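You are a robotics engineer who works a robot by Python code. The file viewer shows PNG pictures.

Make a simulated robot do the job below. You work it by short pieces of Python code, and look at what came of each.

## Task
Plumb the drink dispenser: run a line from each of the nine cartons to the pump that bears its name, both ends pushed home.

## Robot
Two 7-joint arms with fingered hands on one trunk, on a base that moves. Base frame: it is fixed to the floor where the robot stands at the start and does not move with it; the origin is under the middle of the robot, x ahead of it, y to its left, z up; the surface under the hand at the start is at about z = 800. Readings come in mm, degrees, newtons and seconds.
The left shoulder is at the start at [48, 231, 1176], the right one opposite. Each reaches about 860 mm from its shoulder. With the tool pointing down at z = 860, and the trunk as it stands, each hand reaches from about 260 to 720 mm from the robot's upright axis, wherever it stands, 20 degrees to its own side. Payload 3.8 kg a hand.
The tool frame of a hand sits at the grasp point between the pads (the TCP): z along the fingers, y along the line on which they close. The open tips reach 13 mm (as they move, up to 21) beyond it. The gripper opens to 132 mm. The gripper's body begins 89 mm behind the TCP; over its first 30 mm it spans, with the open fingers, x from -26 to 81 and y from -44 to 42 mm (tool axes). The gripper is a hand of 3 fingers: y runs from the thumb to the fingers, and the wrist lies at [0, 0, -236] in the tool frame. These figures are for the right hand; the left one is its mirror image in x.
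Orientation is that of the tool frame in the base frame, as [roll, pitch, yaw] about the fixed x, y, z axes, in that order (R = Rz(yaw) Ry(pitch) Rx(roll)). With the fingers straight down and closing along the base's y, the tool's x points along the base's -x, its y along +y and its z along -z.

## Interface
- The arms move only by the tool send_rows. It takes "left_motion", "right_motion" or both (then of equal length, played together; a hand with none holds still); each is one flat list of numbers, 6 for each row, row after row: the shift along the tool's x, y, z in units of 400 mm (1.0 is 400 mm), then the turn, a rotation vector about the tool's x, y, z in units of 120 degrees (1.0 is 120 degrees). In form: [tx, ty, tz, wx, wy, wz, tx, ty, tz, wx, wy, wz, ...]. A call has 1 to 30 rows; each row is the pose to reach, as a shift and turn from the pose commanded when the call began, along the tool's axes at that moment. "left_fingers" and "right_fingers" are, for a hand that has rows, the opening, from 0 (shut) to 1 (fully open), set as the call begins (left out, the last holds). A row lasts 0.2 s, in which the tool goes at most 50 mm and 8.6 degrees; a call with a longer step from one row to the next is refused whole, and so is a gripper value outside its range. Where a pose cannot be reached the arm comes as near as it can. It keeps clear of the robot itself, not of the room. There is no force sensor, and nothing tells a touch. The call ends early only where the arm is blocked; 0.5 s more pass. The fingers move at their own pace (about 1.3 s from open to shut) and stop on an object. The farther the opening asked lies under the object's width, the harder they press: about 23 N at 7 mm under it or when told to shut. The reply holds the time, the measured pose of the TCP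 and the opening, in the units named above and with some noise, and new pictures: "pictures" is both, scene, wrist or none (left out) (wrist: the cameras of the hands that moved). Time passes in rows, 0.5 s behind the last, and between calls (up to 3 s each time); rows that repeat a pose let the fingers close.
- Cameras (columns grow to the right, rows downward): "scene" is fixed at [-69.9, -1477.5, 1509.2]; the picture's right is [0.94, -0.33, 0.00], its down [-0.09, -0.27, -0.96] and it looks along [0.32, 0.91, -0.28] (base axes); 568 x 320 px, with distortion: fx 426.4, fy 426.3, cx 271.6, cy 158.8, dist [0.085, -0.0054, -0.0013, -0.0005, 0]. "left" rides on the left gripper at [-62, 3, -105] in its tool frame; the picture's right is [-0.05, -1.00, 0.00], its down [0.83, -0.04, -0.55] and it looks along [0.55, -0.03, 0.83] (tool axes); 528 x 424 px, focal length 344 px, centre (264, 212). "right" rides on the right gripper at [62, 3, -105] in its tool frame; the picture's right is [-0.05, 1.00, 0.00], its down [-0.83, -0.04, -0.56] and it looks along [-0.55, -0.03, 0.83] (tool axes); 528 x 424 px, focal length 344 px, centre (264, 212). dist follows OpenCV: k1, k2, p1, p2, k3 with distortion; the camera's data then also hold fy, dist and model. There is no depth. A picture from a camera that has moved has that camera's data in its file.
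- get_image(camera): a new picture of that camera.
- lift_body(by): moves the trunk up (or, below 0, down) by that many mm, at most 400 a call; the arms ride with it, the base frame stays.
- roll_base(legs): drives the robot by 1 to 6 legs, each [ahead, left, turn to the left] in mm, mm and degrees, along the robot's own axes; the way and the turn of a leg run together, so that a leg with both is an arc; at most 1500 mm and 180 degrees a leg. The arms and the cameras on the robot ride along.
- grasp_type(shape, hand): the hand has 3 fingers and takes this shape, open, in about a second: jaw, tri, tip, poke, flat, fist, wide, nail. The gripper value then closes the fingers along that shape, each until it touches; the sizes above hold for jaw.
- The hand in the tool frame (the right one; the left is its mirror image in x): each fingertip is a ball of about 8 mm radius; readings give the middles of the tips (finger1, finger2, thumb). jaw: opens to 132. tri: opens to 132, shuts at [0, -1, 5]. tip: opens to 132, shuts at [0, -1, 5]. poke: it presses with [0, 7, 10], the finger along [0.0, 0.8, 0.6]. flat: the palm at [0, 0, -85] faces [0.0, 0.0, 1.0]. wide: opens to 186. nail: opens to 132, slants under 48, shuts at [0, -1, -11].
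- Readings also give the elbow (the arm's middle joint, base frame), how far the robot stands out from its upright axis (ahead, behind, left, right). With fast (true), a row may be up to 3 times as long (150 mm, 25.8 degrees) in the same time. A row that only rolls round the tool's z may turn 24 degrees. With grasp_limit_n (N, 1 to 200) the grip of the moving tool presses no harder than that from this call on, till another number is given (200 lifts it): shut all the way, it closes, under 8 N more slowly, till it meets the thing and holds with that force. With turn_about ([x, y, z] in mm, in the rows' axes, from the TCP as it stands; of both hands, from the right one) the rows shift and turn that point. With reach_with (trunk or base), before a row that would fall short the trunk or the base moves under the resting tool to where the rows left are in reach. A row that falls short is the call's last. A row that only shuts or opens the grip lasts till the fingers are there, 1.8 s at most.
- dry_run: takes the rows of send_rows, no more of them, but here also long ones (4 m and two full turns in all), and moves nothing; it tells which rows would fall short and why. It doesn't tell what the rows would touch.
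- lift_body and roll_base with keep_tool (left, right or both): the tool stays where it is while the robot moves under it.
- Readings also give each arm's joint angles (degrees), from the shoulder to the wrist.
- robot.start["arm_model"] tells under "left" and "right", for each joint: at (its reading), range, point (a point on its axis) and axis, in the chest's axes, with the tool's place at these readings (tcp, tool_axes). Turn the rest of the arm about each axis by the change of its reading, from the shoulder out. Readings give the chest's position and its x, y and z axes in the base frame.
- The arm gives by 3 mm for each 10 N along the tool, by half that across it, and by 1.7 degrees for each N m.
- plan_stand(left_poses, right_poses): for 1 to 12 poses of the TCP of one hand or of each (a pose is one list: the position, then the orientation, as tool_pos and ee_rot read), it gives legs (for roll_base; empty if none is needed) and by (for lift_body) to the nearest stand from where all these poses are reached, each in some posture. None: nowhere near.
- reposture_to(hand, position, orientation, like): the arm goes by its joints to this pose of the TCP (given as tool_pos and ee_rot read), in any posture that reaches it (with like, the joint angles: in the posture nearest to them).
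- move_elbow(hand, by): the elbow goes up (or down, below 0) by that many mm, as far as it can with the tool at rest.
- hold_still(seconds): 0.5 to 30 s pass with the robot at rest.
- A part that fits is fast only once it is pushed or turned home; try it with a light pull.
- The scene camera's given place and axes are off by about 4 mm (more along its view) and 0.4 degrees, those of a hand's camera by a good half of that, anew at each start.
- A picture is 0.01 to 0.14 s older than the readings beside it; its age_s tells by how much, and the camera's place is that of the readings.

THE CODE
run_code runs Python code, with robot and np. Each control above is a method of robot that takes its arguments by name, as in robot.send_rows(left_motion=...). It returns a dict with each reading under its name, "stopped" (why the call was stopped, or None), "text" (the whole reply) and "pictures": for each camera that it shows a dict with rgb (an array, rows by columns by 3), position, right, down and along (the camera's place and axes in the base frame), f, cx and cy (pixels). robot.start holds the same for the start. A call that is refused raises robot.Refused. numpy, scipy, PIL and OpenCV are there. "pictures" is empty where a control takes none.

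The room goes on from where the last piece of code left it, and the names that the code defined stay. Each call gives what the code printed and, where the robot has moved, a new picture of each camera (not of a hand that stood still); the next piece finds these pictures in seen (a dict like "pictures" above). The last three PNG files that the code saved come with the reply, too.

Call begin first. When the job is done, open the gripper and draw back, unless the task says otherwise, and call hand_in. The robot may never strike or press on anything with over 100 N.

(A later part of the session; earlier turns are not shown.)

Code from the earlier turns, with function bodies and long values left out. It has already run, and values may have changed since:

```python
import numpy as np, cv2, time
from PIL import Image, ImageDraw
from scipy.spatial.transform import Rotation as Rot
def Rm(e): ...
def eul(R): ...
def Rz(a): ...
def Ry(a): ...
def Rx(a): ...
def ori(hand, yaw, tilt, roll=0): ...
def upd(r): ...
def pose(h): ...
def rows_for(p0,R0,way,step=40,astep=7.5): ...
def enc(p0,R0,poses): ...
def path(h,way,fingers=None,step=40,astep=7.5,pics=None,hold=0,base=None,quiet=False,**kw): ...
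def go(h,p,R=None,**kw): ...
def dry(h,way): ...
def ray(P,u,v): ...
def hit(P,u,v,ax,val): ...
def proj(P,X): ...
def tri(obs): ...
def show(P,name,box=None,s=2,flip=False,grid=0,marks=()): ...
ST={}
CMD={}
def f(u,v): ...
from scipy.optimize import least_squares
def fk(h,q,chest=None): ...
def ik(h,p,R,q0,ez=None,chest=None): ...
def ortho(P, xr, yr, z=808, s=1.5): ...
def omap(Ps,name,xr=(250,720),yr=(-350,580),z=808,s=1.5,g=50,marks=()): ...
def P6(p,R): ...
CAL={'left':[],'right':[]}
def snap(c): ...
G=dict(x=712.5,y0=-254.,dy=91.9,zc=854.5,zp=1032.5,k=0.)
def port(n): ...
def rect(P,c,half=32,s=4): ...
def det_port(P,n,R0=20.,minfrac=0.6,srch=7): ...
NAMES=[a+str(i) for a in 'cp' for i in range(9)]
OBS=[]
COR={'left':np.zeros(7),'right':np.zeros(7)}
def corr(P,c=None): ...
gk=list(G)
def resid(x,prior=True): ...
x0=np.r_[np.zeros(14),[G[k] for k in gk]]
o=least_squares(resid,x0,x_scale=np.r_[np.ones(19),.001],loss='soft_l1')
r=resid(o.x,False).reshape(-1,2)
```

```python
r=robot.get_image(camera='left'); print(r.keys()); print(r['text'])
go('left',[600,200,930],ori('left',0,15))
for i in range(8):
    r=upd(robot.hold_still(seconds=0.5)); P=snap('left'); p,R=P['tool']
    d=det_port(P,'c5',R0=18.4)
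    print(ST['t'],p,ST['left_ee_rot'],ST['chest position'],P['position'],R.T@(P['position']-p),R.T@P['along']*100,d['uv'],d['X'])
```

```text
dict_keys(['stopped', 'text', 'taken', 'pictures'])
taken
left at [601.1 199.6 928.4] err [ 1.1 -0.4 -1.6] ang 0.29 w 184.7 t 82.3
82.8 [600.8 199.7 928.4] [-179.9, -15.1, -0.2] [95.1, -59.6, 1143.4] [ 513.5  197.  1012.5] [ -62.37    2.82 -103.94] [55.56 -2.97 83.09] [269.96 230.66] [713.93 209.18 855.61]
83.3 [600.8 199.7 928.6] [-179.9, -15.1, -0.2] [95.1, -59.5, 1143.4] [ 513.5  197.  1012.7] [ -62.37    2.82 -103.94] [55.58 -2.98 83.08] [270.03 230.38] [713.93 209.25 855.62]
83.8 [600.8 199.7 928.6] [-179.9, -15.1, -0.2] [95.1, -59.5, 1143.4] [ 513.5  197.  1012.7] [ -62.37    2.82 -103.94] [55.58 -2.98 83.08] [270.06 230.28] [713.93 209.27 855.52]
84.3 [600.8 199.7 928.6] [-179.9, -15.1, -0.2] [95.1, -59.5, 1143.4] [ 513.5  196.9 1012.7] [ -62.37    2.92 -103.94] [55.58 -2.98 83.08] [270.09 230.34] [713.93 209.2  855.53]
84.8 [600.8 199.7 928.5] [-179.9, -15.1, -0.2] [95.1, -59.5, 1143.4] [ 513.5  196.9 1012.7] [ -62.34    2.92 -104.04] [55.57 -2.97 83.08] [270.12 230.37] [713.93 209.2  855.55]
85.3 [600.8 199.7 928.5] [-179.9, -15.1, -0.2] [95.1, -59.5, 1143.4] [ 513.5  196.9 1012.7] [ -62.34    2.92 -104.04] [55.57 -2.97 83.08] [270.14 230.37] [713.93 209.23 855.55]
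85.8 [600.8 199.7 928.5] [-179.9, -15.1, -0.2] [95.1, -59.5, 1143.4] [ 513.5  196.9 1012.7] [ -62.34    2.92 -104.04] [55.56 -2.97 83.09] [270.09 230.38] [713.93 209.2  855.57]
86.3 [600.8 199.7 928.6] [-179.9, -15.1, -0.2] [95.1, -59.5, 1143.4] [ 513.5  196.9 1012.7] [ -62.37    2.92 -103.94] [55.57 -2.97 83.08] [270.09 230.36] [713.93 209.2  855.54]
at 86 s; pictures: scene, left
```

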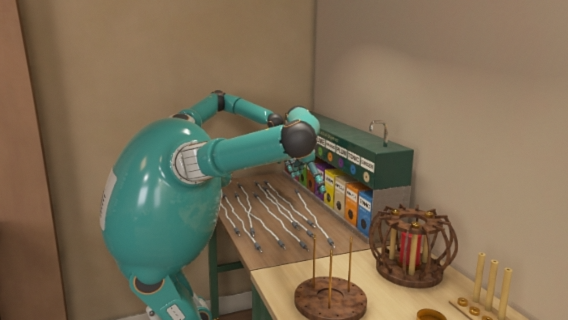

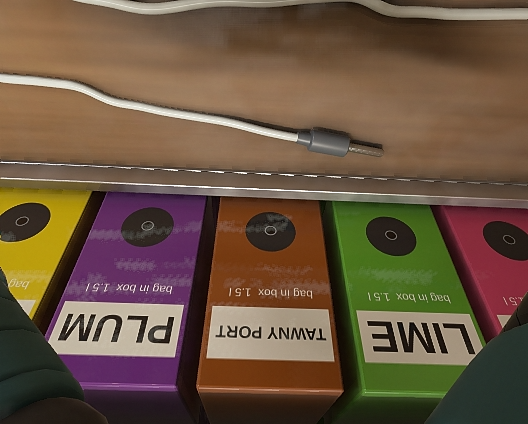

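```python
resid(o.x); COR['left']=o.x[:7].copy(); COR['right']=o.x[7:14].copy()
def shot(c): return corr(snap(c))
go('left',[560,200,1030],ori('left',0,12))
upd(robot.grasp_type(shape='jaw',hand='right'))
go('right',[580,-250,900],ori('right',-98,10),fingers=0.4)
Pa=shot('right')
go('right',[580,-252,850],ori('right',-98,10),hold=1)
Pb=shot('right')
print(ST['right_joint angles'],ST['right_fingertips'])
p,R=pose('right')
show(Pb,'a.png',marks=[proj(Pb,p+R@np.array(t)) for t in ST['right_fingertips']],grid=50)
I=[omap([P],None,xr=(545,615),yr=(-320,-200),z=807.5,s=6,g=10) for P in (Pa,Pb)]
Image.fromarray(np.vstack([np.array(i) for i in I])).save('b.png')
```

```text
left at [ 561.2  199.1 1030.4] err [ 1.2 -0.9  0.4] ang 0.29 w 184.7 t 87.4
right at [ 581.3 -249.1  899.7] err [ 1.3  0.9 -0.3] ang 0.25 w 52.9 t 91.5
right at [ 581.  -250.7  849.4] err [ 1.   1.3 -0.6] ang 0.14 w 52.9 t 92.3
[100.5, 54.5, -90.1, 95.3, 89.5, -81.8, 70.3] [[12.0, 34.3, 5.3], [-11.9, 34.1, 4.3], [-0.1, -36.1, 4.1]]
at 92 s; pictures: scene, right, left, a.png, b.png
```

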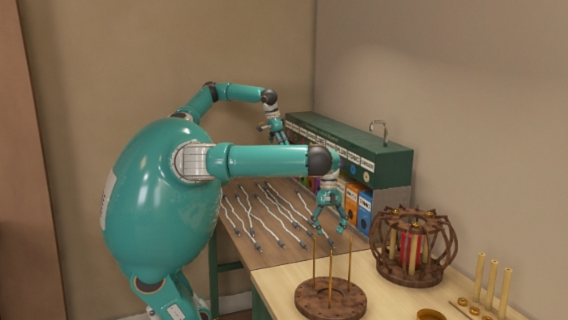

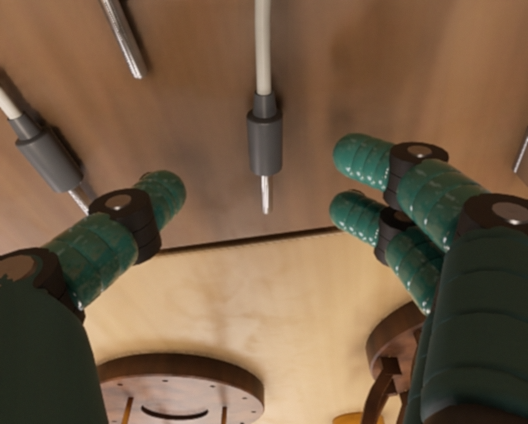

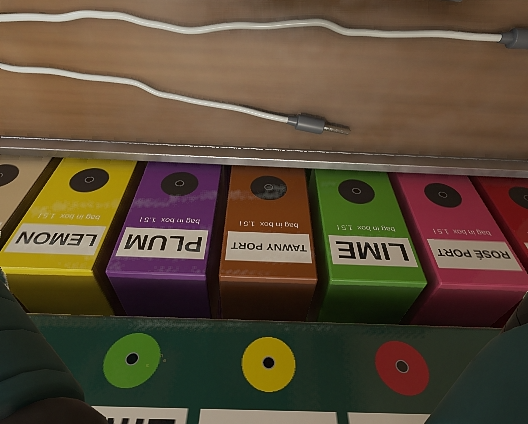

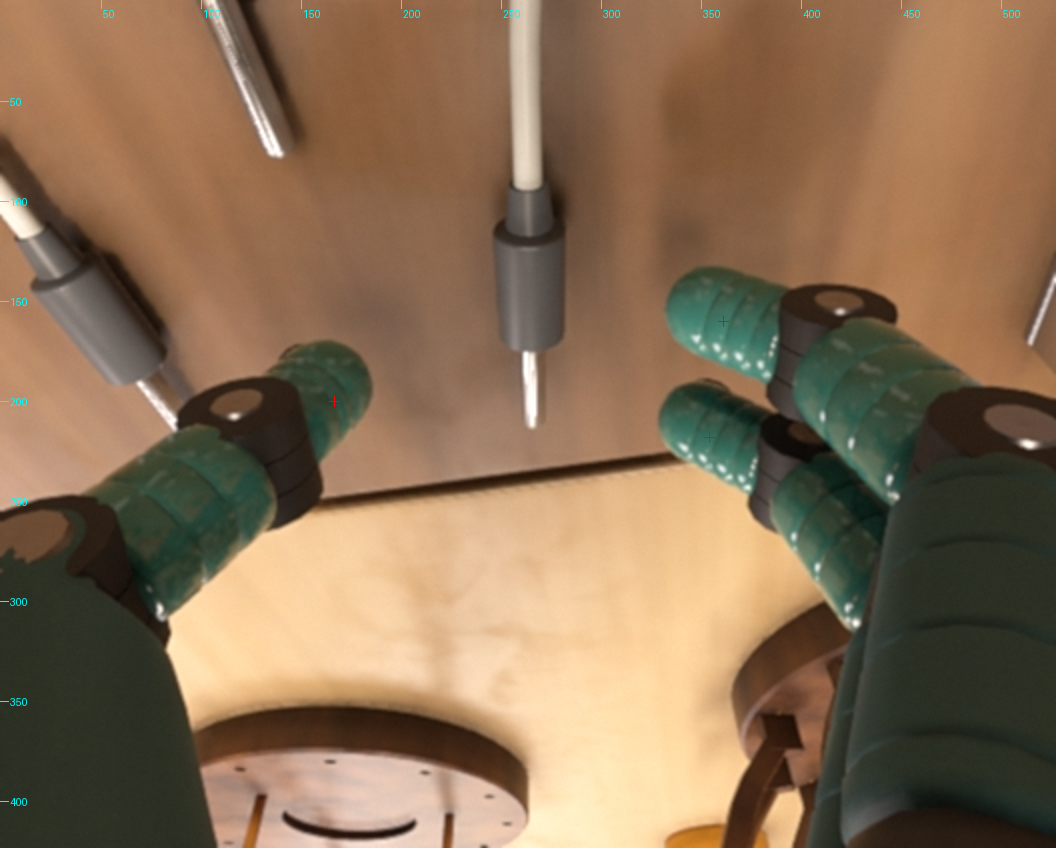

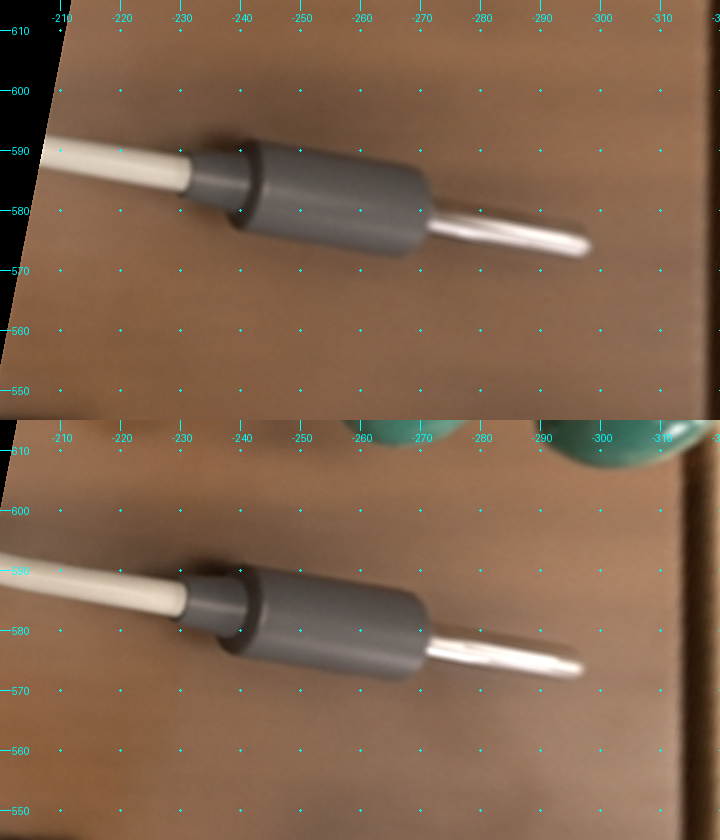

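```python
Pl=corr(P) if False else corr(CAL['left'][6])
I1=omap([Pl],None,xr=(640,685),yr=(205,285),z=807.5,s=10,g=10)
Pl=corr(CAL['left'][1])
I2=omap([Pl],None,xr=(640,685),yr=(215,305),z=807.5,s=10,g=10)
Pl=corr(CAL['right'][1])
I3=omap([Pl],None,xr=(560,605),yr=(-310,-220),z=807.5,s=10,g=10)
W=Image.new('RGB',(900,1350))
for i,I in enumerate([I1,I2,I3]): W.paste(I,(0,450*i))
W.save('a.png')
show(Pb,'b.png',box=(120,80,420,260),s=4,grid=10)
```

```text
at 92 s; pictures: a.png, b.png
```

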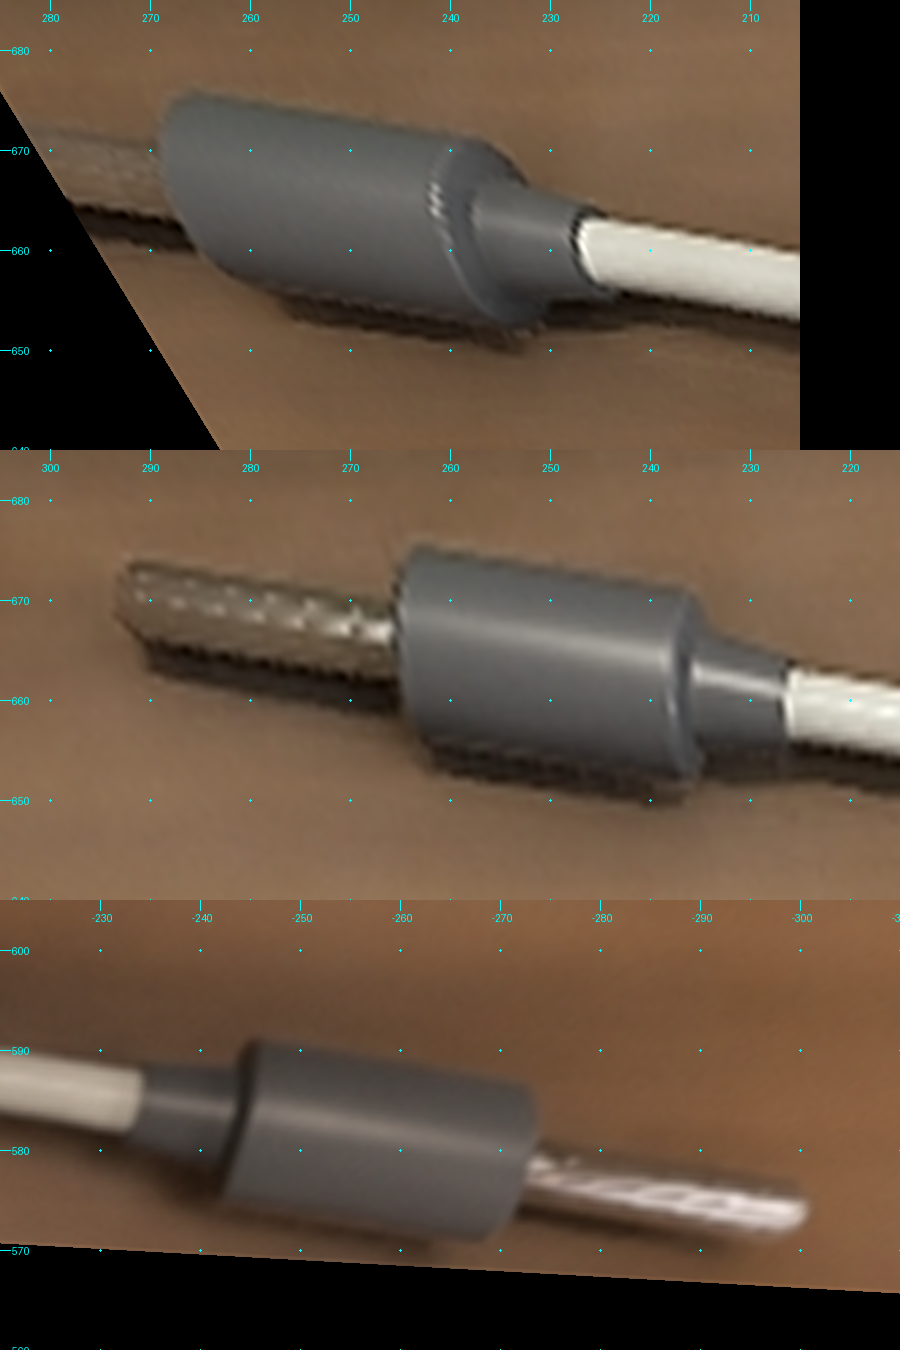

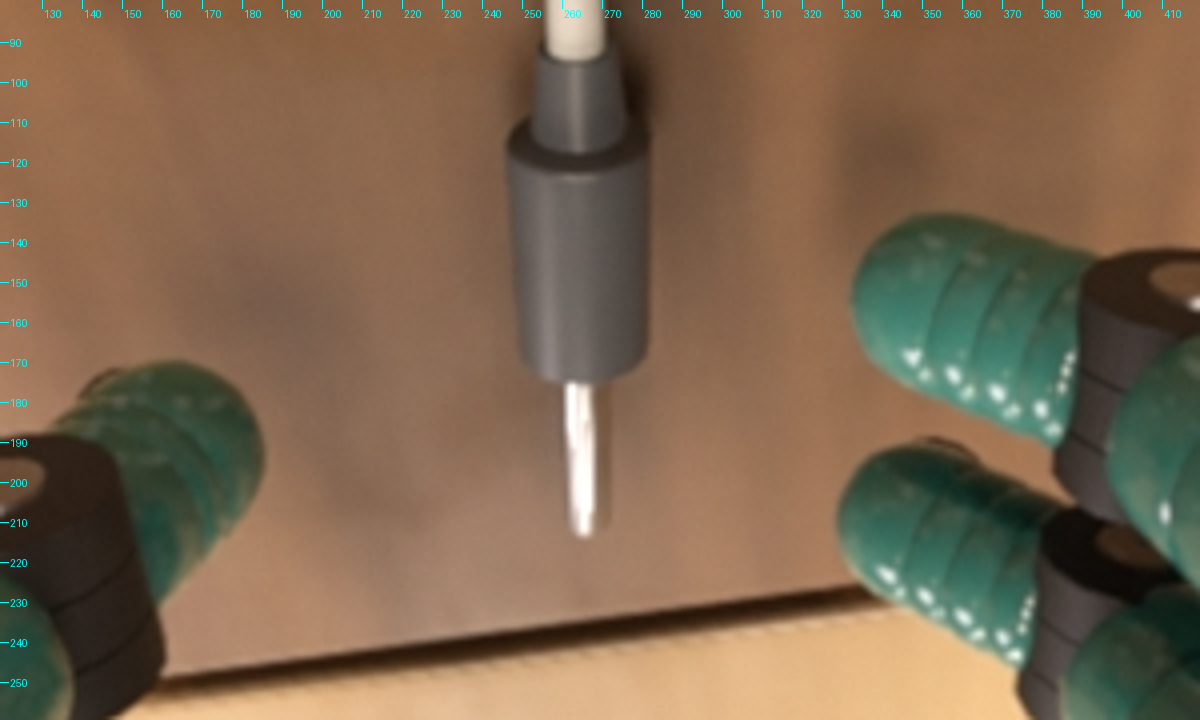

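```python
FT={'left':[],'right':[]}
upd(robot.grasp_type(shape='jaw',hand='left'))
go('right',[560,-250,880],ori('right',-98,0))
go('left',[560,200,900],ori('left',0,0))
for h in FT:
    for w in [0.7,0.45,0.2]:
        go(h,CMD[h][0],fingers=w,hold=3,quiet=True); upd(robot.hold_still(seconds=.5))
        P=snap(h); P['tips']=np.array(ST[h+'_fingertips']); FT[h].append(P)
def nomT(h):
    sx=1 if h=='right' else -1
    M=np.zeros((3,3));t=np.zeros(3)
    Ps=CAL[h]+FT[h]
    for P in Ps:
        p,R=P['tool']; M+=R.T@np.stack([P['right'],P['down'],P['along']],1); t+=R.T@(P['position']-p)
    U,_,Vt=np.linalg.svd(M); return t/len(Ps),U@Vt
NT={h:nomT(h) for h in FT}; print(NT)
def camT(h,c=None):
    c=COR[h] if c is None else c
    t,M=NT[h]; return t+M@c[:3], M@Rot.from_rotvec(np.radians(c[3:6])).as_matrix()
def toolcam(h,c=None,rgb=None):
    t,M=camT(h,c); return dict(position=t,right=M[:,0],down=M[:,1],along=M[:,2],f=343.9,cx=263.5,cy=211.5,rgb=rgb)
def det_tip(P,Q,X):
    im=P['rgb'].astype(np.float32); m=cv2.GaussianBlur((im[...,1]-im[...,0])/(im.sum(-1)+40),(0,0),.7)
    c=proj(Q,X); c0=c.copy()
    d=np.array([0,-np.sign(X[1]),0.5]); dd=proj(Q,X+d)-c; a0=np.arctan2(dd[1],dd[0])
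    th=a0+np.radians(np.linspace(-70,70,41)); cs,sn=np.cos(th),np.sin(th)
    # expected outline radius per direction (sphere in perspective)
    v=X-Q['position'];D=np.linalg.norm(v);v/=D;e1=np.cross(v,[1,0,0]);e1/=np.linalg.norm(e1);e2=np.cross(v,e1)
    ph=np.linspace(0,2*np.pi,200);o_=proj(Q,X+8*(np.outer(np.cos(ph),e1)+np.outer(np.sin(ph),e2)))-c
    an=np.arctan2(o_[:,1],o_[:,0]);re=np.interp(th,an,np.linalg.norm(o_,axis=1),period=2*np.pi)
    for w in (10,5,3):
        rr=np.arange(-w,w+.1,.25)
        q=cv2.remap(m,(c[0]+cs[:,None]*(re[:,None]+rr)).astype(np.float32),(c[1]+sn[:,None]*(re[:,None]+rr)).astype(np.float32),cv2.INTER_LINEAR)
        g=-np.diff(q,axis=1);ww=np.clip(g-.6*g.max(1,keepdims=True),0,None);r=(ww*(rr[1:]-.125)).sum(1)/(ww.sum(1)+1e-9)
        s=least_squares(lambda x:cs*x[0]+sn*x[1]-r,[0,0],loss='cauchy',f_scale=.5); c=c+s.x
    return c,np.median(np.abs(s.fun))
TOB=[];W=Image.new('RGB',(1584,2*400))
for j,h in enumerate(FT):
    Q=toolcam(h,np.zeros(7))
    for k,P in enumerate(FT[h]):
        ms=[]
        for X in P['tips']:
            c,e=det_tip(P,Q,X); print(h,k,X,c,c-proj(Q,X),round(e,2)); ms.append(c)
            if e<.6: TOB.append((h,X,c))
        W.paste(show(P,None,marks=ms,s=1),(528*k,400*j))
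W.save('a.png')
```

```text
right at [ 560.3 -248.3  880.3] err [0.3 1.7 0.3] ang 0.22 w 52.9 t 94.1
left at [558.9 200.3 900.1] err [-1.1  0.3  0.1] ang 0.14 w 131.7 t 95.4
{'left': (array([ -61.65,    3.12, -104.9 ]), array([[-0.05,  0.83,  0.55],
       [-1.  , -0.04, -0.03],
       [ 0.  , -0.56,  0.83]])), 'right': (array([  61.66,    3.11, -106.21]), array([[-0.05, -0.83, -0.55],
       [ 1.  , -0.04, -0.03],
       [ 0.  , -0.56,  0.83]]))}
left 0 [-11.7  53.5   6.2] [112.62 155.57] [2.26 8.76] 0.55
left 0 [11.3 52.7  5.8] [124.15 210.07] [0.26 6.35] 0.22
left 0 [ -0.3 -55.    3.9] [409.99 198.72] [-3.23  6.1 ] 0.18
left 1 [-12.   37.7   4.5] [157.48 158.98] [2.39 8.78] 0.98
left 1 [11.5 38.4  4.8] [164.6  212.95] [3.53 5.74] 0.3
left 1 [ -0.3 -38.7   3.5] [367.24 196.46] [-2.27  5.27] 0.13
left 2 [-11.6  20.7   5.3] [204.96 159.86] [-0.42  7.17] 0.47
left 2 [11.7 20.9  5.6] [208.34 215.39] [0.8 6.9] 0.21
left 2 [  0.2 -22.2   4.3] [323.77 194.08] [-0.23  4.83] 0.29
right 0 [12.4 54.   5.2] [414.34 152.72] [-4.27  8.43] 0.46
right 0 [-11.9  53.6   4.8] [402.59 208.7 ] [-2.81  4.34] 0.21
right 0 [  0.2 -54.5   4.4] [109.07 197.72] [-8.34  7.37] 0.46
right 1 [11.5 36.5  5.3] [365.64 155.4 ] [-1.42  6.31] 0.3
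right 1 [-12.5  36.2   5. ] [358.6  211.62] [-0.75  4.24] 0.2
right 1 [  0.4 -38.9   4.1] [153.91 193.81] [-4.74  5.44] 0.36
right 2 [12.3 21.1  4.9] [318.79 158.18] [-4.08  8.61] 0.22
right 2 [-12.4  21.1   4. ] [316.83 212.76] [-3.6   2.46] 0.26
right 2 [  0.1 -21.6   4.2] [198.08 190.94] [-7.29  4.13] 0.38
at 109 s; pictures: scene, right, left, a.png
```

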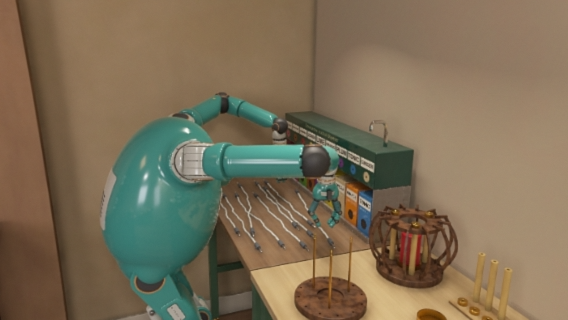

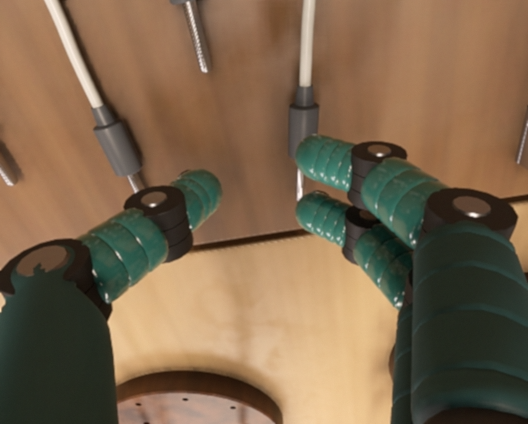

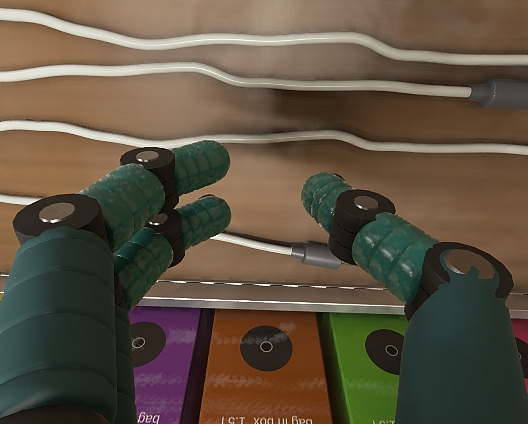

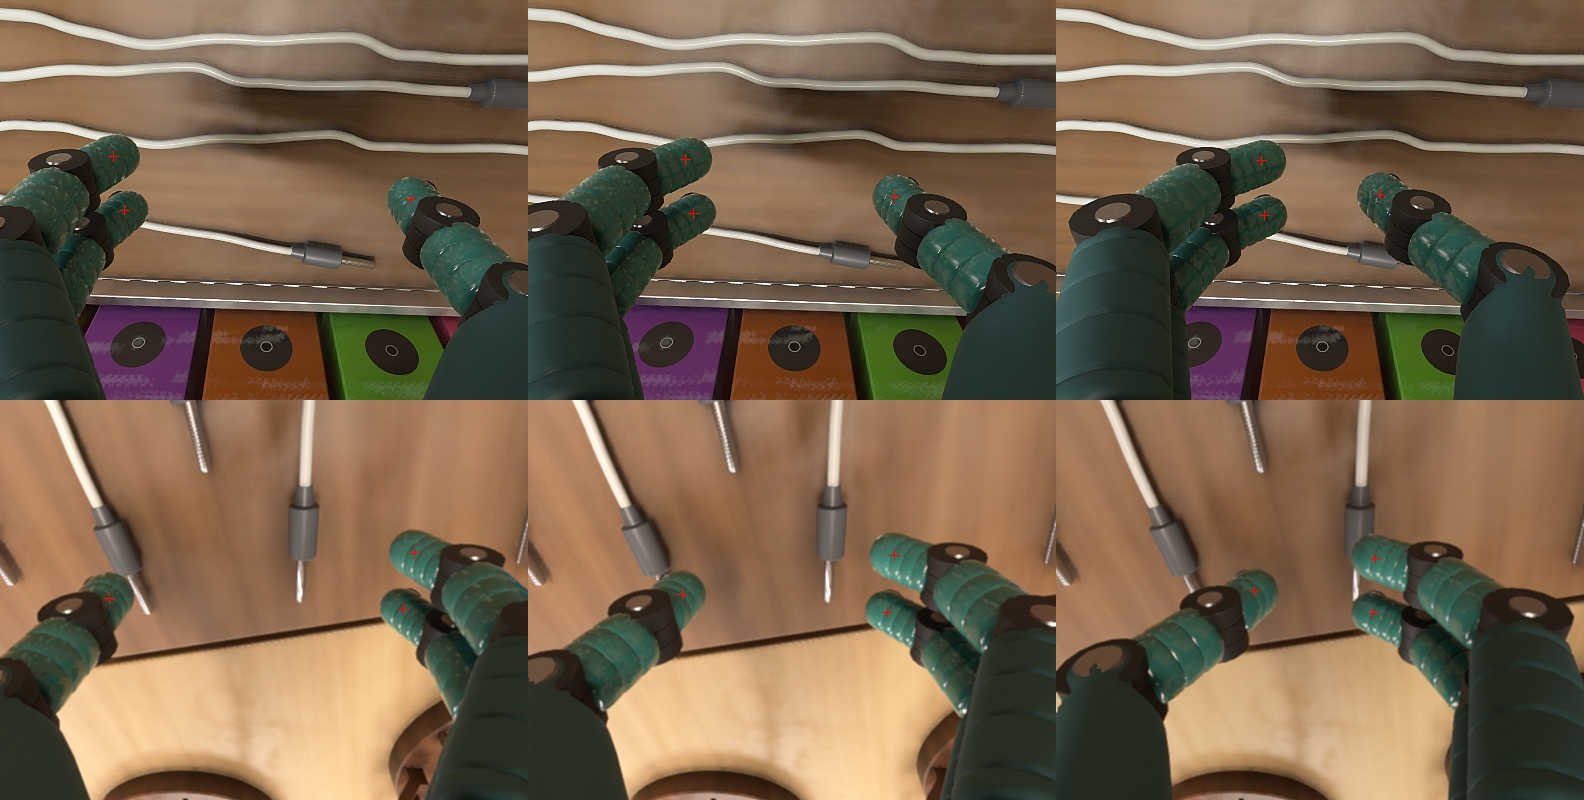

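```python
def besttool(P):
    h=P['cam']; p,R=P['tool']; t,M=NT[h]
    Mc=np.stack([P['right'],P['down'],P['along']],1);U,_,Vt=np.linalg.svd(Mc);R2=U@Vt@M.T
    Ra=R@Rot.from_rotvec(Rot.from_matrix(R.T@R2).as_rotvec()/2).as_matrix()
    return (p+P['position']-Ra@t)/2,Ra
def corr(P,c=None,d=None):
    h=P['cam'];p,R=besttool(P)
    if d is not None: p=p+d[:3];R=Rot.from_rotvec(np.radians(d[3:])).as_matrix()@R
    t,M=camT(h,c);M=R@M
    return dict(position=p+R@t,right=M[:,0],down=M[:,1],along=M[:,2],f=343.9,cx=263.5,cy=211.5,rgb=P['rgb'],cam=h,tool=(p,R),raw=P)
views=[(h,k) for h in CAL for k in range(len(CAL[h]))]
def resid2(x,full=True):
    for k,v in zip(gk,x[12:18]): G[k]=v
    cs={'left':x[:6],'right':x[6:12]}; D=x[18:].reshape(-1,6)
    Q={v:corr(CAL[v[0]][v[1]],cs[v[0]],D[i]) for i,v in enumerate(views)}
    r1=np.concatenate([proj(Q[h,k],port(n))-uv for h,k,n,uv in OBS])
    T={h:toolcam(h,cs[h]) for h in cs}
    r2=np.concatenate([proj(T[h],X)-c for h,X,c in TOB])
    if not full: return r1,r2,D
    return np.r_[r1/.2,r2/2.5,(D/[.8,.8,.8,.12,.12,.12]).ravel(),x[:12]/np.tile([2,2,2,.25,.25,.25],2)]
x0=np.r_[np.zeros(12),[G[k] for k in gk],np.zeros(6*len(views))]
xs=np.ones(len(x0));xs[17]=.001
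o2=least_squares(resid2,x0,x_scale=xs,loss='soft_l1',max_nfev=30)
r1,r2,D=resid2(o2.x,False)
print(o2.x[:6],o2.x[6:12],G,r1.std(),r2.std());print(D);print(r2.reshape(-1,2).T)
COR['left']=o2.x[:6].copy();COR['right']=o2.x[6:12].copy()
```

```text
[-0.05 -2.53 -2.92 -0.14 -0.04 -0.07] [ 1.53 -2.16  0.71 -0.07  0.11  0.05] {'x': np.float64(715.3591363997712), 'y0': np.float64(-251.5702416313398), 'dy': np.float64(92.22671272033327), 'zc': np.float64(853.0007193746707), 'zp': np.float64(1031.5474040982742), 'k': np.float64(0.000958717672775195)} 0.048361862943145456 1.7047889767404427
[[-0.02  0.06 -0.24 -0.04  0.08  0.02]
 [ 0.92 -0.   -0.65  0.02  0.   -0.04]
 [-0.78 -1.11 -0.76 -0.1   0.06 -0.06]
 [ 1.   -0.51 -0.39  0.03 -0.01 -0.06]
 [-0.35  0.59  0.06 -0.03 -0.    0.03]
 [-0.75 -0.02  0.81  0.02 -0.07  0.09]
 [ 0.01 -0.18  0.52 -0.05 -0.01  0.03]
 [-0.31 -0.22  0.7   0.06  0.   -0.14]
 [ 0.38  0.2  -0.18  0.06 -0.03  0.12]
 [ 0.02  0.44 -0.42 -0.02  0.02 -0.03]
 [-0.26  0.12 -0.24  0.02  0.02  0.  ]
 [ 0.24  0.98  0.46  0.03 -0.03  0.02]
 [-0.79 -0.13  0.24 -0.04  0.01  0.01]
 [ 0.57  0.81  0.07 -0.04  0.04  0.02]
 [-1.22 -0.84  0.09  0.04 -0.06  0.  ]
 [ 0.85 -1.13 -0.29 -0.01  0.   -0.02]
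 [ 0.36  0.5   0.34  0.03 -0.03 -0.01]]
[[ 1.86  3.18  0.28 -0.91  0.27  2.24  0.78 -0.74 -0.07 -1.21  2.56 -3.14 -3.43 -0.78 -0.72 -0.77  2.08]
 [-1.12 -0.73  0.38 -0.13  1.23  0.42 -1.33  1.64 -3.05  0.75 -1.95 -0.93  0.86 -0.03 -3.18  2.71  1.25]]
at 109 s; pictures: none, as the robot has not moved
```

```python
from scipy.spatial import ConvexHull
def localize(Q,verbose=True,minfrac=.55):
    P=Q['raw']; ob=[]
    for n in NAMES:
        d=det_port(Q,n,R0=18.45 if n[0]=='c' else 18.0,minfrac=minfrac,srch=5)
        if d: ob.append((n,d['uv'],d['fr']))
    if not ob:
        if verbose: print('no ports')
        return Q
    def res(d):
        q=corr(P,None,d)
        return np.r_[np.concatenate([(proj(q,port(n))-uv)/(.15 if fr>.85 else .3) for n,uv,fr in ob]),d/[1,1,1,.12,.12,.12]]
    s=least_squares(res,np.zeros(6),loss='soft_l1')
    if verbose: print(' loc',P['cam'],[n for n,_,_ in ob],s.x,'res %.2f'%(np.abs(s.fun[:-6]).max()*.15))
    return corr(P,None,s.x)
PL=dict(rb=7.5,lb=28.,rp=3.17,lp=28.,lr=10.)
def axv(yaw,pitch): 
    y,p=np.radians([yaw,pitch]); return np.array([np.cos(y)*np.cos(p),np.sin(y)*np.cos(p),np.sin(p)])
def parts():
    rb,lb,rp,lp,lr=[PL[k] for k in('rb','lb','rp','lp','lr')]
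    return {'body':[(0,rb-.8),(-.8,rb),(-lb+.8,rb),(-lb,rb-.8)],'pin':[(0,rp),(lp-1.3,rp),(lp,rp-1.2)],'rel':[(-lb,5.0),(-lb-lr,3.7)]}
def frame(x):
    a=axv(x[3],x[4]);e1=np.cross([0,0,1],a);e1/=np.linalg.norm(e1);return np.stack([a,e1,np.cross(a,e1)],1)
_ph=np.linspace(0,2*np.pi,48,endpoint=False)
def outline(Q,x,use=('body','pin','rel'),sp=2.):
    Fm=frame(x);H={}
    for k,rings in parts().items():
        L=np.concatenate([np.stack([np.full(48,s),r*np.cos(_ph),r*np.sin(_ph)],1) for s,r in rings])
        uv=proj(Q,x[:3]+L@Fm.T);h=ConvexHull(uv);H[k]=(L[h.vertices],uv[h.vertices],h.equations)
    Ls=[];Ns=[];Ks=[]
    for k in use:
        L,uv,_=H[k];L2=np.roll(L,-1,0);uv2=np.roll(uv,-1,0);ln=np.linalg.norm(uv2-uv,axis=1);cum=np.r_[0,np.cumsum(ln)]
        t=np.arange(0,cum[-1],sp);i=np.searchsorted(cum,t,side='right')-1;fr=((t-cum[i])/ln[i])[:,None]
        Lp=L[i]+(L2[i]-L[i])*fr;q=uv[i]+(uv2[i]-uv[i])*fr;d=(uv2[i]-uv[i])/ln[i][:,None];n=np.stack([d[:,1],-d[:,0]],1)
        ok=np.ones(len(t),bool)
        for k2 in H:
            if k2!=k: e=H[k2][2];ok&=(q@e[:,:2].T+e[:,2]).max(1)>1.5
        if k=='rel': ok&=Lp[:,0]>-PL['lb']-PL['lr']+1
        Ls.append(Lp[ok]);Ns.append(n[ok]);Ks+=[k]*ok.sum()
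    return np.concatenate(Ls),np.concatenate(Ns),np.array(Ks)
def prep(Q):
    if 'lin' not in Q:
        im=cv2.GaussianBlur(Q['rgb'].astype(np.float32),(0,0),.7);S=im.sum(-1)+30
        Q['lin']=np.dstack([np.log(S)*.12,(im[...,0]-im[...,2])/S,(im[...,1]-.5*(im[...,0]+im[...,2]))/S*1.5]).astype(np.float32)
        Q['teal']=cv2.dilate((((im[...,1]-im[...,0])/S>.04)&((im[...,2]-im[...,0])/S>.02)&(im[...,1]>im[...,2]*.95)).astype(np.uint8),np.ones((3,3)))
    return Q['lin']
def samp(im,uv): return cv2.remap(im,uv[...,0].astype(np.float32),uv[...,1].astype(np.float32),cv2.INTER_LINEAR)
def fitplug(Qs,x0,sig,use=('body','pin','rel'),wins=(6,4,2.5,2),prior=None,occl=None):
    x=np.array(x0,float);sig=np.array(sig,float);prior=x.copy() if prior is None else np.array(prior)
    for w in wins:
        M=[]
        for j,Q in enumerate(Qs):
            im=prep(Q);L,N,K=outline(Q,x,use);X=x[:3]+L@frame(x).T;uv=proj(Q,X)
            rr=np.arange(-w-.5,w+.6,.5);q=samp(im,uv[:,None]+N[:,None]*rr[None,:,None])
            g=np.linalg.norm(q[:,2:]-q[:,:-2],axis=2);rm=rr[1:-1]
            gi=(g*np.exp(-.5*(rm/w/1.2)**2)).argmax(1);gm=g[np.arange(len(g)),gi]
            ww=np.clip(g-.6*gm[:,None],0,None)*(np.abs(rm[None]-rm[gi][:,None])<=1.5);r=(ww*rm).sum(1)/(ww.sum(1)+1e-9)
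            ok=(gm>.008)&(uv[:,0]>2)&(uv[:,0]<525)&(uv[:,1]>2)&(uv[:,1]<421)
            ok&=samp(Q['teal'].astype(np.float32),(uv-N*2.5)[:,None])[:,0]<.3
            if occl is not None:
                o_=Q['position'];v=X-o_;dl=np.linalg.norm(v,axis=1);v/=dl[:,None]
                for c,rad in occl:
                    t=v@(c-o_);ok&=~((np.linalg.norm(o_+v*t[:,None]-c,axis=1)<rad)&(t<dl+3))
            M.append((Q,L[ok],N[ok],(uv+N*r[:,None])[ok],np.clip(gm[ok]/.025,.4,1),K[ok]))
        def res(x):
            Fm=frame(x)
            return np.r_[np.concatenate([((proj(Q,x[:3]+L@Fm.T)-T)*N).sum(1)*wt for Q,L,N,T,wt,K in M])]
        def full(x):
            r=res(x);fs=max(.5,w/4)
            return np.r_[np.sign(r)*fs*np.sqrt(np.log1p((r/fs)**2))/1.5,(x-prior)/sig]
        s=least_squares(full,x);x=s.x
    r=res(x);cov=np.linalg.inv(s.jac.T@s.jac)
    return x,dict(med=np.median(np.abs(r)),inl=int((np.abs(r)<.7).sum()),n=len(r),sd=np.sqrt(np.diag(cov)),M=M)
def overlay(Q,x,half=60,s=4,extra=(),flip=False):
    L,N,K=outline(Q,x,sp=3);uv=proj(Q,x[:3]+L@frame(x).T);c=proj(Q,x[:3]).astype(int)
    b=(c[0]-half,c[1]-half,c[0]+half,c[1]+half);I=show(Q,None,box=b,s=s,marks=[proj(Q,e) for e in extra]);D=ImageDraw.Draw(I)
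    for u,v in uv:
        u,v=(u+.5-b[0])*s,(v+.5-b[1])*s;D.ellipse([u-.8,v-.8,u+.8,v+.8],fill=(0,255,0))
    return I.rotate(180) if flip else I
def sheet(Is,name,cols=3):
    w=max(i.width for i in Is);h=max(i.height for i in Is);cols=min(cols,len(Is))
    W=Image.new('RGB',(w*cols,h*((len(Is)+cols-1)//cols)))
    for k,I in enumerate(Is): W.paste(I,(w*(k%cols),h*(k//cols)))
    W.save(name)
Qs=[localize(corr(CAL['left'][k])) for k in (1,2,3,4,5,7)]
x,inf=fitplug(Qs,[666,264,807.5,82,0],[5,5,5,5,5]);print(x,{k:v for k,v in inf.items() if k!='M'})
sheet([overlay(Q,x,50) for Q in Qs],'a.png')
Qr=[localize(corr(CAL['right'][k])) for k in (1,4,7)]+[corr(Pa['raw']),corr(Pb['raw']),corr(FT['right'][0])]
x,inf=fitplug(Qr[:3],[579,-272,807.5,-98,0],[5,5,5,5,5]);print(x,{k:v for k,v in inf.items() if k!='M'})
sheet([overlay(Q,x,75,2.7) for Q in Qr],'b.png')
for Q in Qr[3:]:
    x2,inf=fitplug([Q],x,[5,5,5,5,.3],use=('body','rel'));print(x2,{k:v for k,v in inf.items() if k!='M'})
```

```text
loc left ['c3', 'c4', 'c5', 'c6', 'c7'] [ 0.94  0.15 -0.68 -0.01  0.   -0.09] res 0.05
 loc left ['c3', 'c4', 'c5', 'c6', 'p4', 'p5'] [-0.83 -1.07 -0.79 -0.11  0.04 -0.06] res 0.04
 loc left ['c4', 'c5', 'c6', 'c7', 'c8', 'p5', 'p6', 'p7'] [ 0.72 -0.55 -0.6   0.05 -0.11 -0.06] res 0.16
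 loc left ['c0', 'c1', 'c2', 'c3', 'c4', 'c5', 'c6', 'p3', 'p4', 'p5'] [-0.46  0.6  -0.04 -0.03 -0.04  0.03] res 0.08
 loc left ['c1', 'c2', 'c3', 'c4', 'c5', 'c6', 'p2', 'p3', 'p4', 'p5', 'p6'] [-0.93 -0.04  0.68  0.02 -0.11  0.1 ] res 0.11
 loc left ['c4', 'c5', 'c6', 'c7', 'c8', 'p6', 'p7'] [-0.1   0.02  0.85  0.02  0.09 -0.19] res 0.11
[668.6  263.11 807.47  81.75   0.89] {'med': np.float64(0.3256634137225681), 'inl': 387, 'n': 494, 'sd': array([0.4 , 0.28, 0.45, 0.93, 1.12])}
 loc right ['c0', 'c1', 'c2'] [-0.26  0.11 -0.26  0.03  0.01  0.  ] res 0.04
 loc right ['c0', 'c1', 'c2', 'p0', 'p1'] [ 0.6   1.15 -0.08 -0.09  0.01 -0.06] res 0.16
 loc right ['c0', 'c1', 'c2', 'c3', 'p0', 'p1', 'p2'] [ 0.27  0.58  0.37  0.02 -0.03 -0.03] res 0.16
[ 580.66 -271.24  806.48  -98.74   -0.35] {'med': np.float64(0.4562821747833057), 'inl': 191, 'n': 283, 'sd': array([0.38, 0.58, 1.05, 0.78, 1.85])}
[ 579.73 -271.13  806.18 -100.02   -0.35] {'med': np.float64(0.15277098840352502), 'inl': 68, 'n': 72, 'sd': array([0.3 , 1.12, 2.12, 0.66, 0.3 ])}
[ 579.44 -270.07  805.41  -99.61   -0.34] {'med': np.float64(0.25507055473803514), 'inl': 71, 'n': 82, 'sd': array([0.24, 0.99, 1.5 , 0.58, 0.3 ])}
[ 579.95 -270.88  805.68  -99.58   -0.36] {'med': np.float64(0.12051369154417678), 'inl': 74, 'n': 75, 'sd': array([0.23, 0.92, 1.95, 0.61, 0.3 ])}
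at 109 s; pictures: a.png, b.png
```

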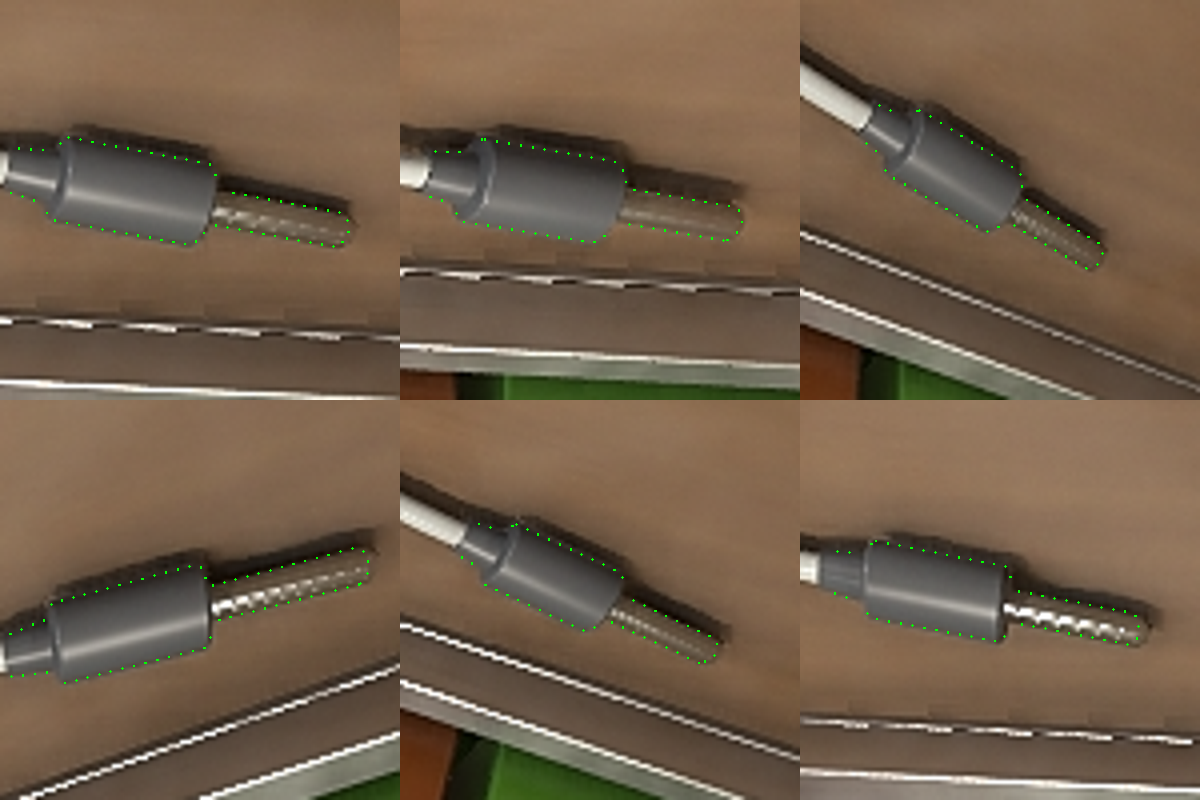

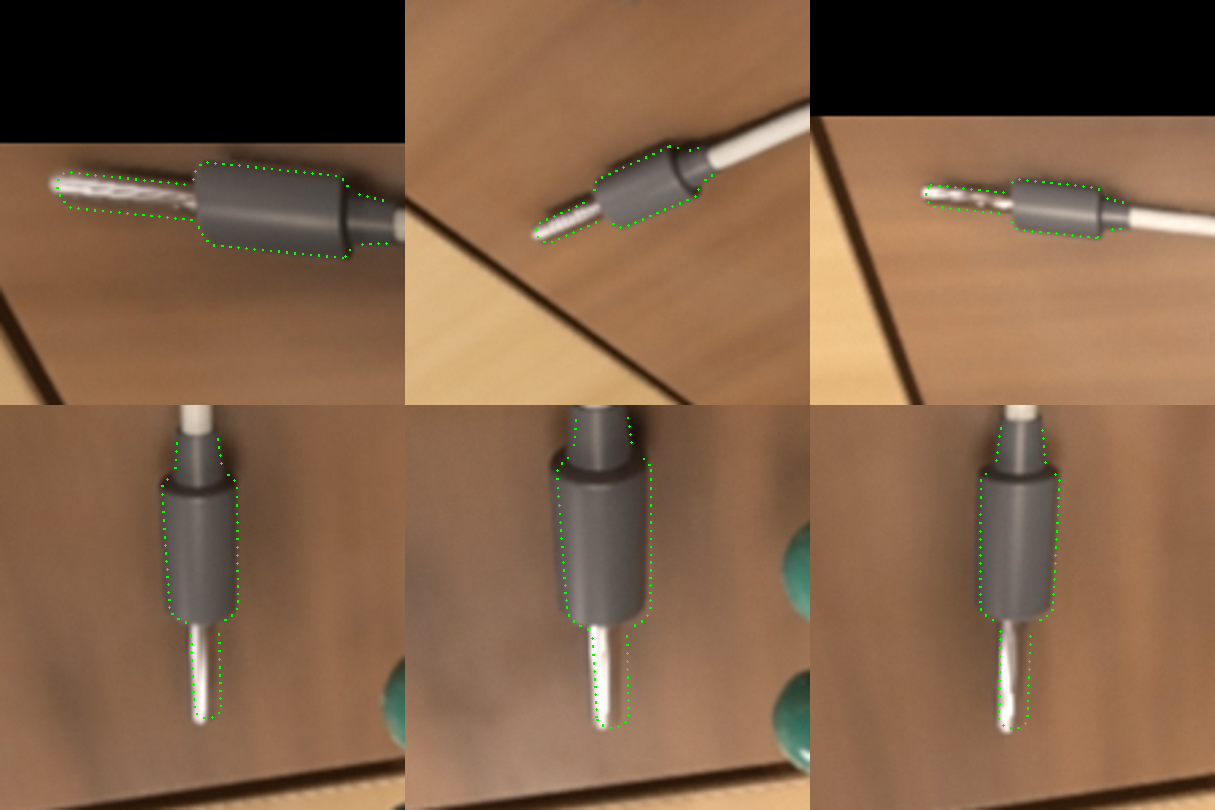

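```python
PL['lp']=28.8
ZT=799.7; ZA=807.0
def graymap(Q):
    if 'gray' not in Q:
        im=cv2.GaussianBlur(Q['rgb'].astype(np.float32),(0,0),1);S=im.sum(-1)+10
        sat=(im.max(-1)-im.min(-1))/S
        Q['gray']=(np.clip((.085-sat)/.04,0,1)*np.clip((480-S)/80,0,1)*np.clip((S-70)/40,0,1)).astype(np.float32)
        Q['white']=(np.clip((.11-sat)/.03,0,1)*np.clip((S-380)/80,0,1)).astype(np.float32)
    return Q['gray']
def coarse(Q,x,rng=10,arng=14):
    g=graymap(Q)
    ins=np.array([(s,t,0) for s in np.linspace(-26,-2,7) for t in(-5,0,5)]+[(-33,0,0)])
    out=np.array([(s,t,0) for s in np.linspace(-26,-2,5) for t in(-11,11)]+[(8,-5,0),(8,5,0),(-38,8,0),(-38,-8,0)])
    crd=np.array([(-48,0,0),(-53,0,0)])
    d=np.arange(-rng,rng+.1,1.);DX,DY=[a.ravel() for a in np.meshgrid(d,d)];best=(-9,)
    c=x[:3]-14*axv(x[3],0)
    for da in np.arange(-arng,arng+.1,2.):
        y=np.r_[x[:3],x[3]+da,x[4]];Fm=frame(y);F=np.stack([c[0]+DX,c[1]+DY,0*DX+x[2]],1)+14*Fm[:,0]
        def S(im,L): return samp(im,proj(Q,F[:,None]+(L@Fm.T)[None])).mean(1)
        sc=S(g,ins)-.7*S(g,out)+.15*S(Q['white'],crd)-.0001*(DX**2+DY**2)
        i=sc.argmax()
        if sc[i]>best[0]: best=(sc[i],np.r_[F[i],y[3:]])
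    return best
def see_plug(h,x,rng=10,arng=14,Q=None):
    Q=Q or shot(h)
    sc,x=coarse(Q,np.array(x,float),rng,arng)
    x,inf=fitplug([Q],x,[5,5,.7,6,.5],use=('body','rel'),wins=(5,3,2))
    print(' plug',x,'sc %.2f med %.2f inl %d/%d'%(sc,inf['med'],inf['inl'],inf['n']))
    return Q,x,inf
def grasp_pose(h,x,tilt,s0,up=0,lat=0):
    R=ori(h,x[3],tilt);Fm=frame(np.r_[x[:4],0])
    c=x[:3]-s0*Fm[:,0]+lat*Fm[:,1];c[2]=x[2]+0.8+12*np.sin(np.radians(abs(tilt)))+up
    return c-R@np.array([0,-.5,4.6]),R
def rel_to(h,Q,p,R,**kw):
    # move so that the tool, as measured in picture Q, comes to p,R
    pc,Rc=CMD.get(h) or pose(h);pm,Rm_=Q['tool']
    return go(h,pc+(p-pm),R@Rm_.T@Rc,**kw)
def settle(t=.5): upd(robot.hold_still(seconds=t))
def tipsw(Q,h): 
    p,R=Q['tool'];return np.array(ST[h+'_fingertips'])@R.T+p
h='right';TILT=12;S0_=20.5
x=np.array([579.8,-270.8,ZA,-99.6,0])
go(h,*grasp_pose(h,x,TILT,S0_,up=25),fingers=.27);settle()
Q1,x,inf=see_plug(h,x)
rel_to(h,Q1,*grasp_pose(h,x,TILT,S0_,up=4),step=15);settle()
Q2,x2,inf=see_plug(h,x,4,4)
print((tipsw(Q2,h)-x2[:3])@frame(x2))
sheet([overlay(Q1,x,120,2.5),overlay(Q2,x2,120,2.5)],'a.png')
```

```text
right at [ 584.  -249.5  841.2] err [0.13 0.23 1.41] ang 0.16 w 36.0 t 110.0
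 plug [ 578.58 -272.05  806.9   -99.4     0.04] sc 1.00 med 0.45 inl 69/82
right at [ 583.9 -250.1  817.6] err [0.95 1.21 0.36] ang 0.30 w 36.3 t 111.2
 plug [ 579.52 -270.99  806.88  -98.79    0.09] sc 1.05 med 0.45 inl 60/89
[[-31.68  26.44   4.17]
 [ -8.73  26.69   8.73]
 [-20.86 -26.53   6.97]]
at 112 s; pictures: scene, right, a.png
```

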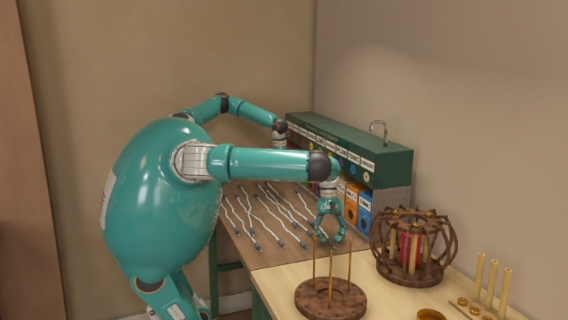

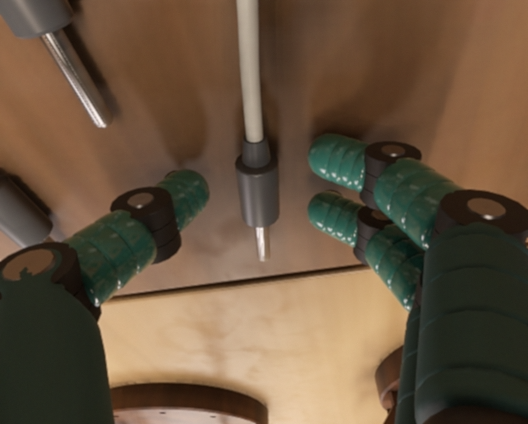

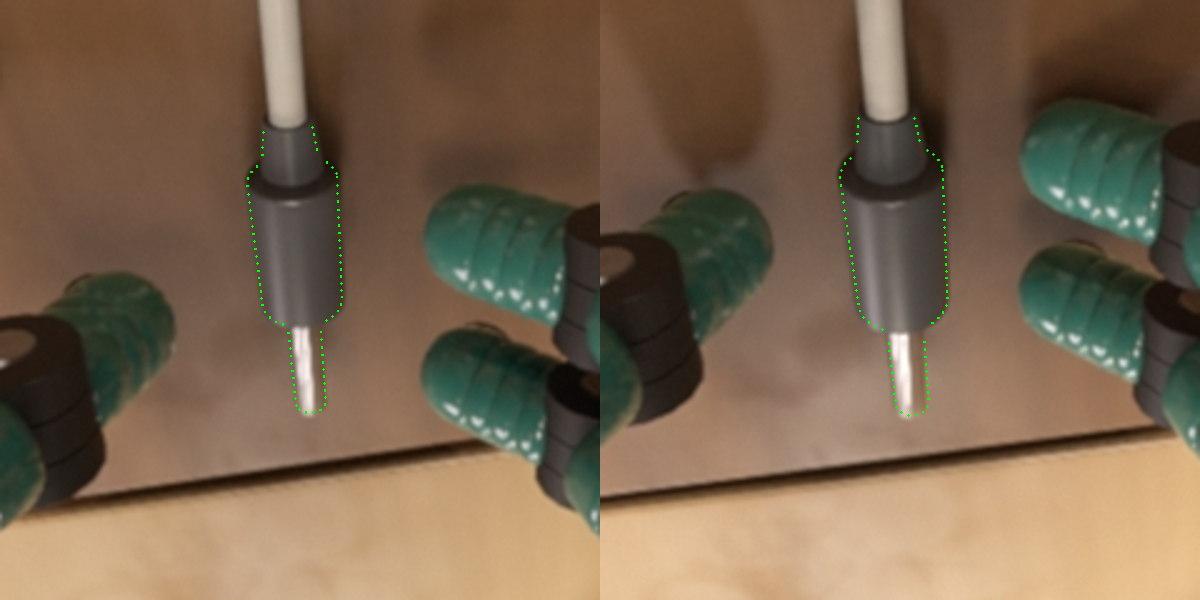

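```python
rel_to(h,Q2,*grasp_pose(h,x2,TILT,S0_,up=0),step=15)
go(h,CMD[h][0],fingers=.055,hold=4);Q3=shot(h);print(ST['right_fingertips'])
x3,inf=fitplug([Q3],x2,[3,3,2,4,4]);print(x3,inf['med'],inf['sd'])
print((tipsw(Q3,h)-x3[:3])@frame(x3))
go(h,CMD[h][0]+[0,0,45],step=8);settle();Q4=shot(h);print(ST['right_fingertips'])
def carry(x,Qa,Qb):
    pa,Ra=Qa['tool'] if isinstance(Qa,dict) else Qa;pb,Rb=Qb['tool'] if isinstance(Qb,dict) else Qb
    F=pb+Rb@Ra.T@(x[:3]-pa);a=Rb@Ra.T@axv(x[3],x[4])
    return np.r_[F,np.degrees(np.arctan2(a[1],a[0])),np.degrees(np.arcsin(a[2]))]
x4,inf=fitplug([Q4],carry(x3,Q3,Q4),[3,3,3,4,6]);print(x4,inf['med'],inf['sd'])
print((tipsw(Q4,h)-x4[:3])@frame(x4))
sheet([overlay(Q3,x3,75,4),overlay(Q4,x4,75,4)],'a.png')
```

```text
right at [ 583.8 -251.3  816.7] err [ 1.01 -0.18  2.89] ang 0.65 w 36.5 t 112.5
right at [ 583.8 -249.2  815.4] err [1.01 1.92 1.59] ang 0.42 w 12.5 t 114.2
[[12.1, 13.1, 3.7], [-12.1, 11.7, 3.8], [0.1, -11.1, 2.8]]
[ 580.36 -269.77  806.83 -103.89   -1.47] 0.3914774108236761 [0.3  1.17 1.08 0.32 1.67]
[[-33.22  10.57   2.12]
 [ -9.62  11.14   7.6 ]
 [-19.75 -12.59   5.65]]
right at [ 582.6 -249.4  858.8] err [-0.19  1.72 -0.01] ang 0.17 w 7.4 t 115.9
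[[11.9, 11.9, 4.7], [-11.5, 11.0, 5.2], [-0.1, -12.1, 3.9]]
[ 579.68 -269.44  848.4  -109.23   -2.9 ] 1.0403149319036855 [0.73 1.96 1.81 1.53 5.49]
[[-32.73   6.93   1.8 ]
 [-10.2   10.13   7.33]
 [-17.25 -14.63   5.8 ]]
at 116 s; pictures: scene, right, a.png
```

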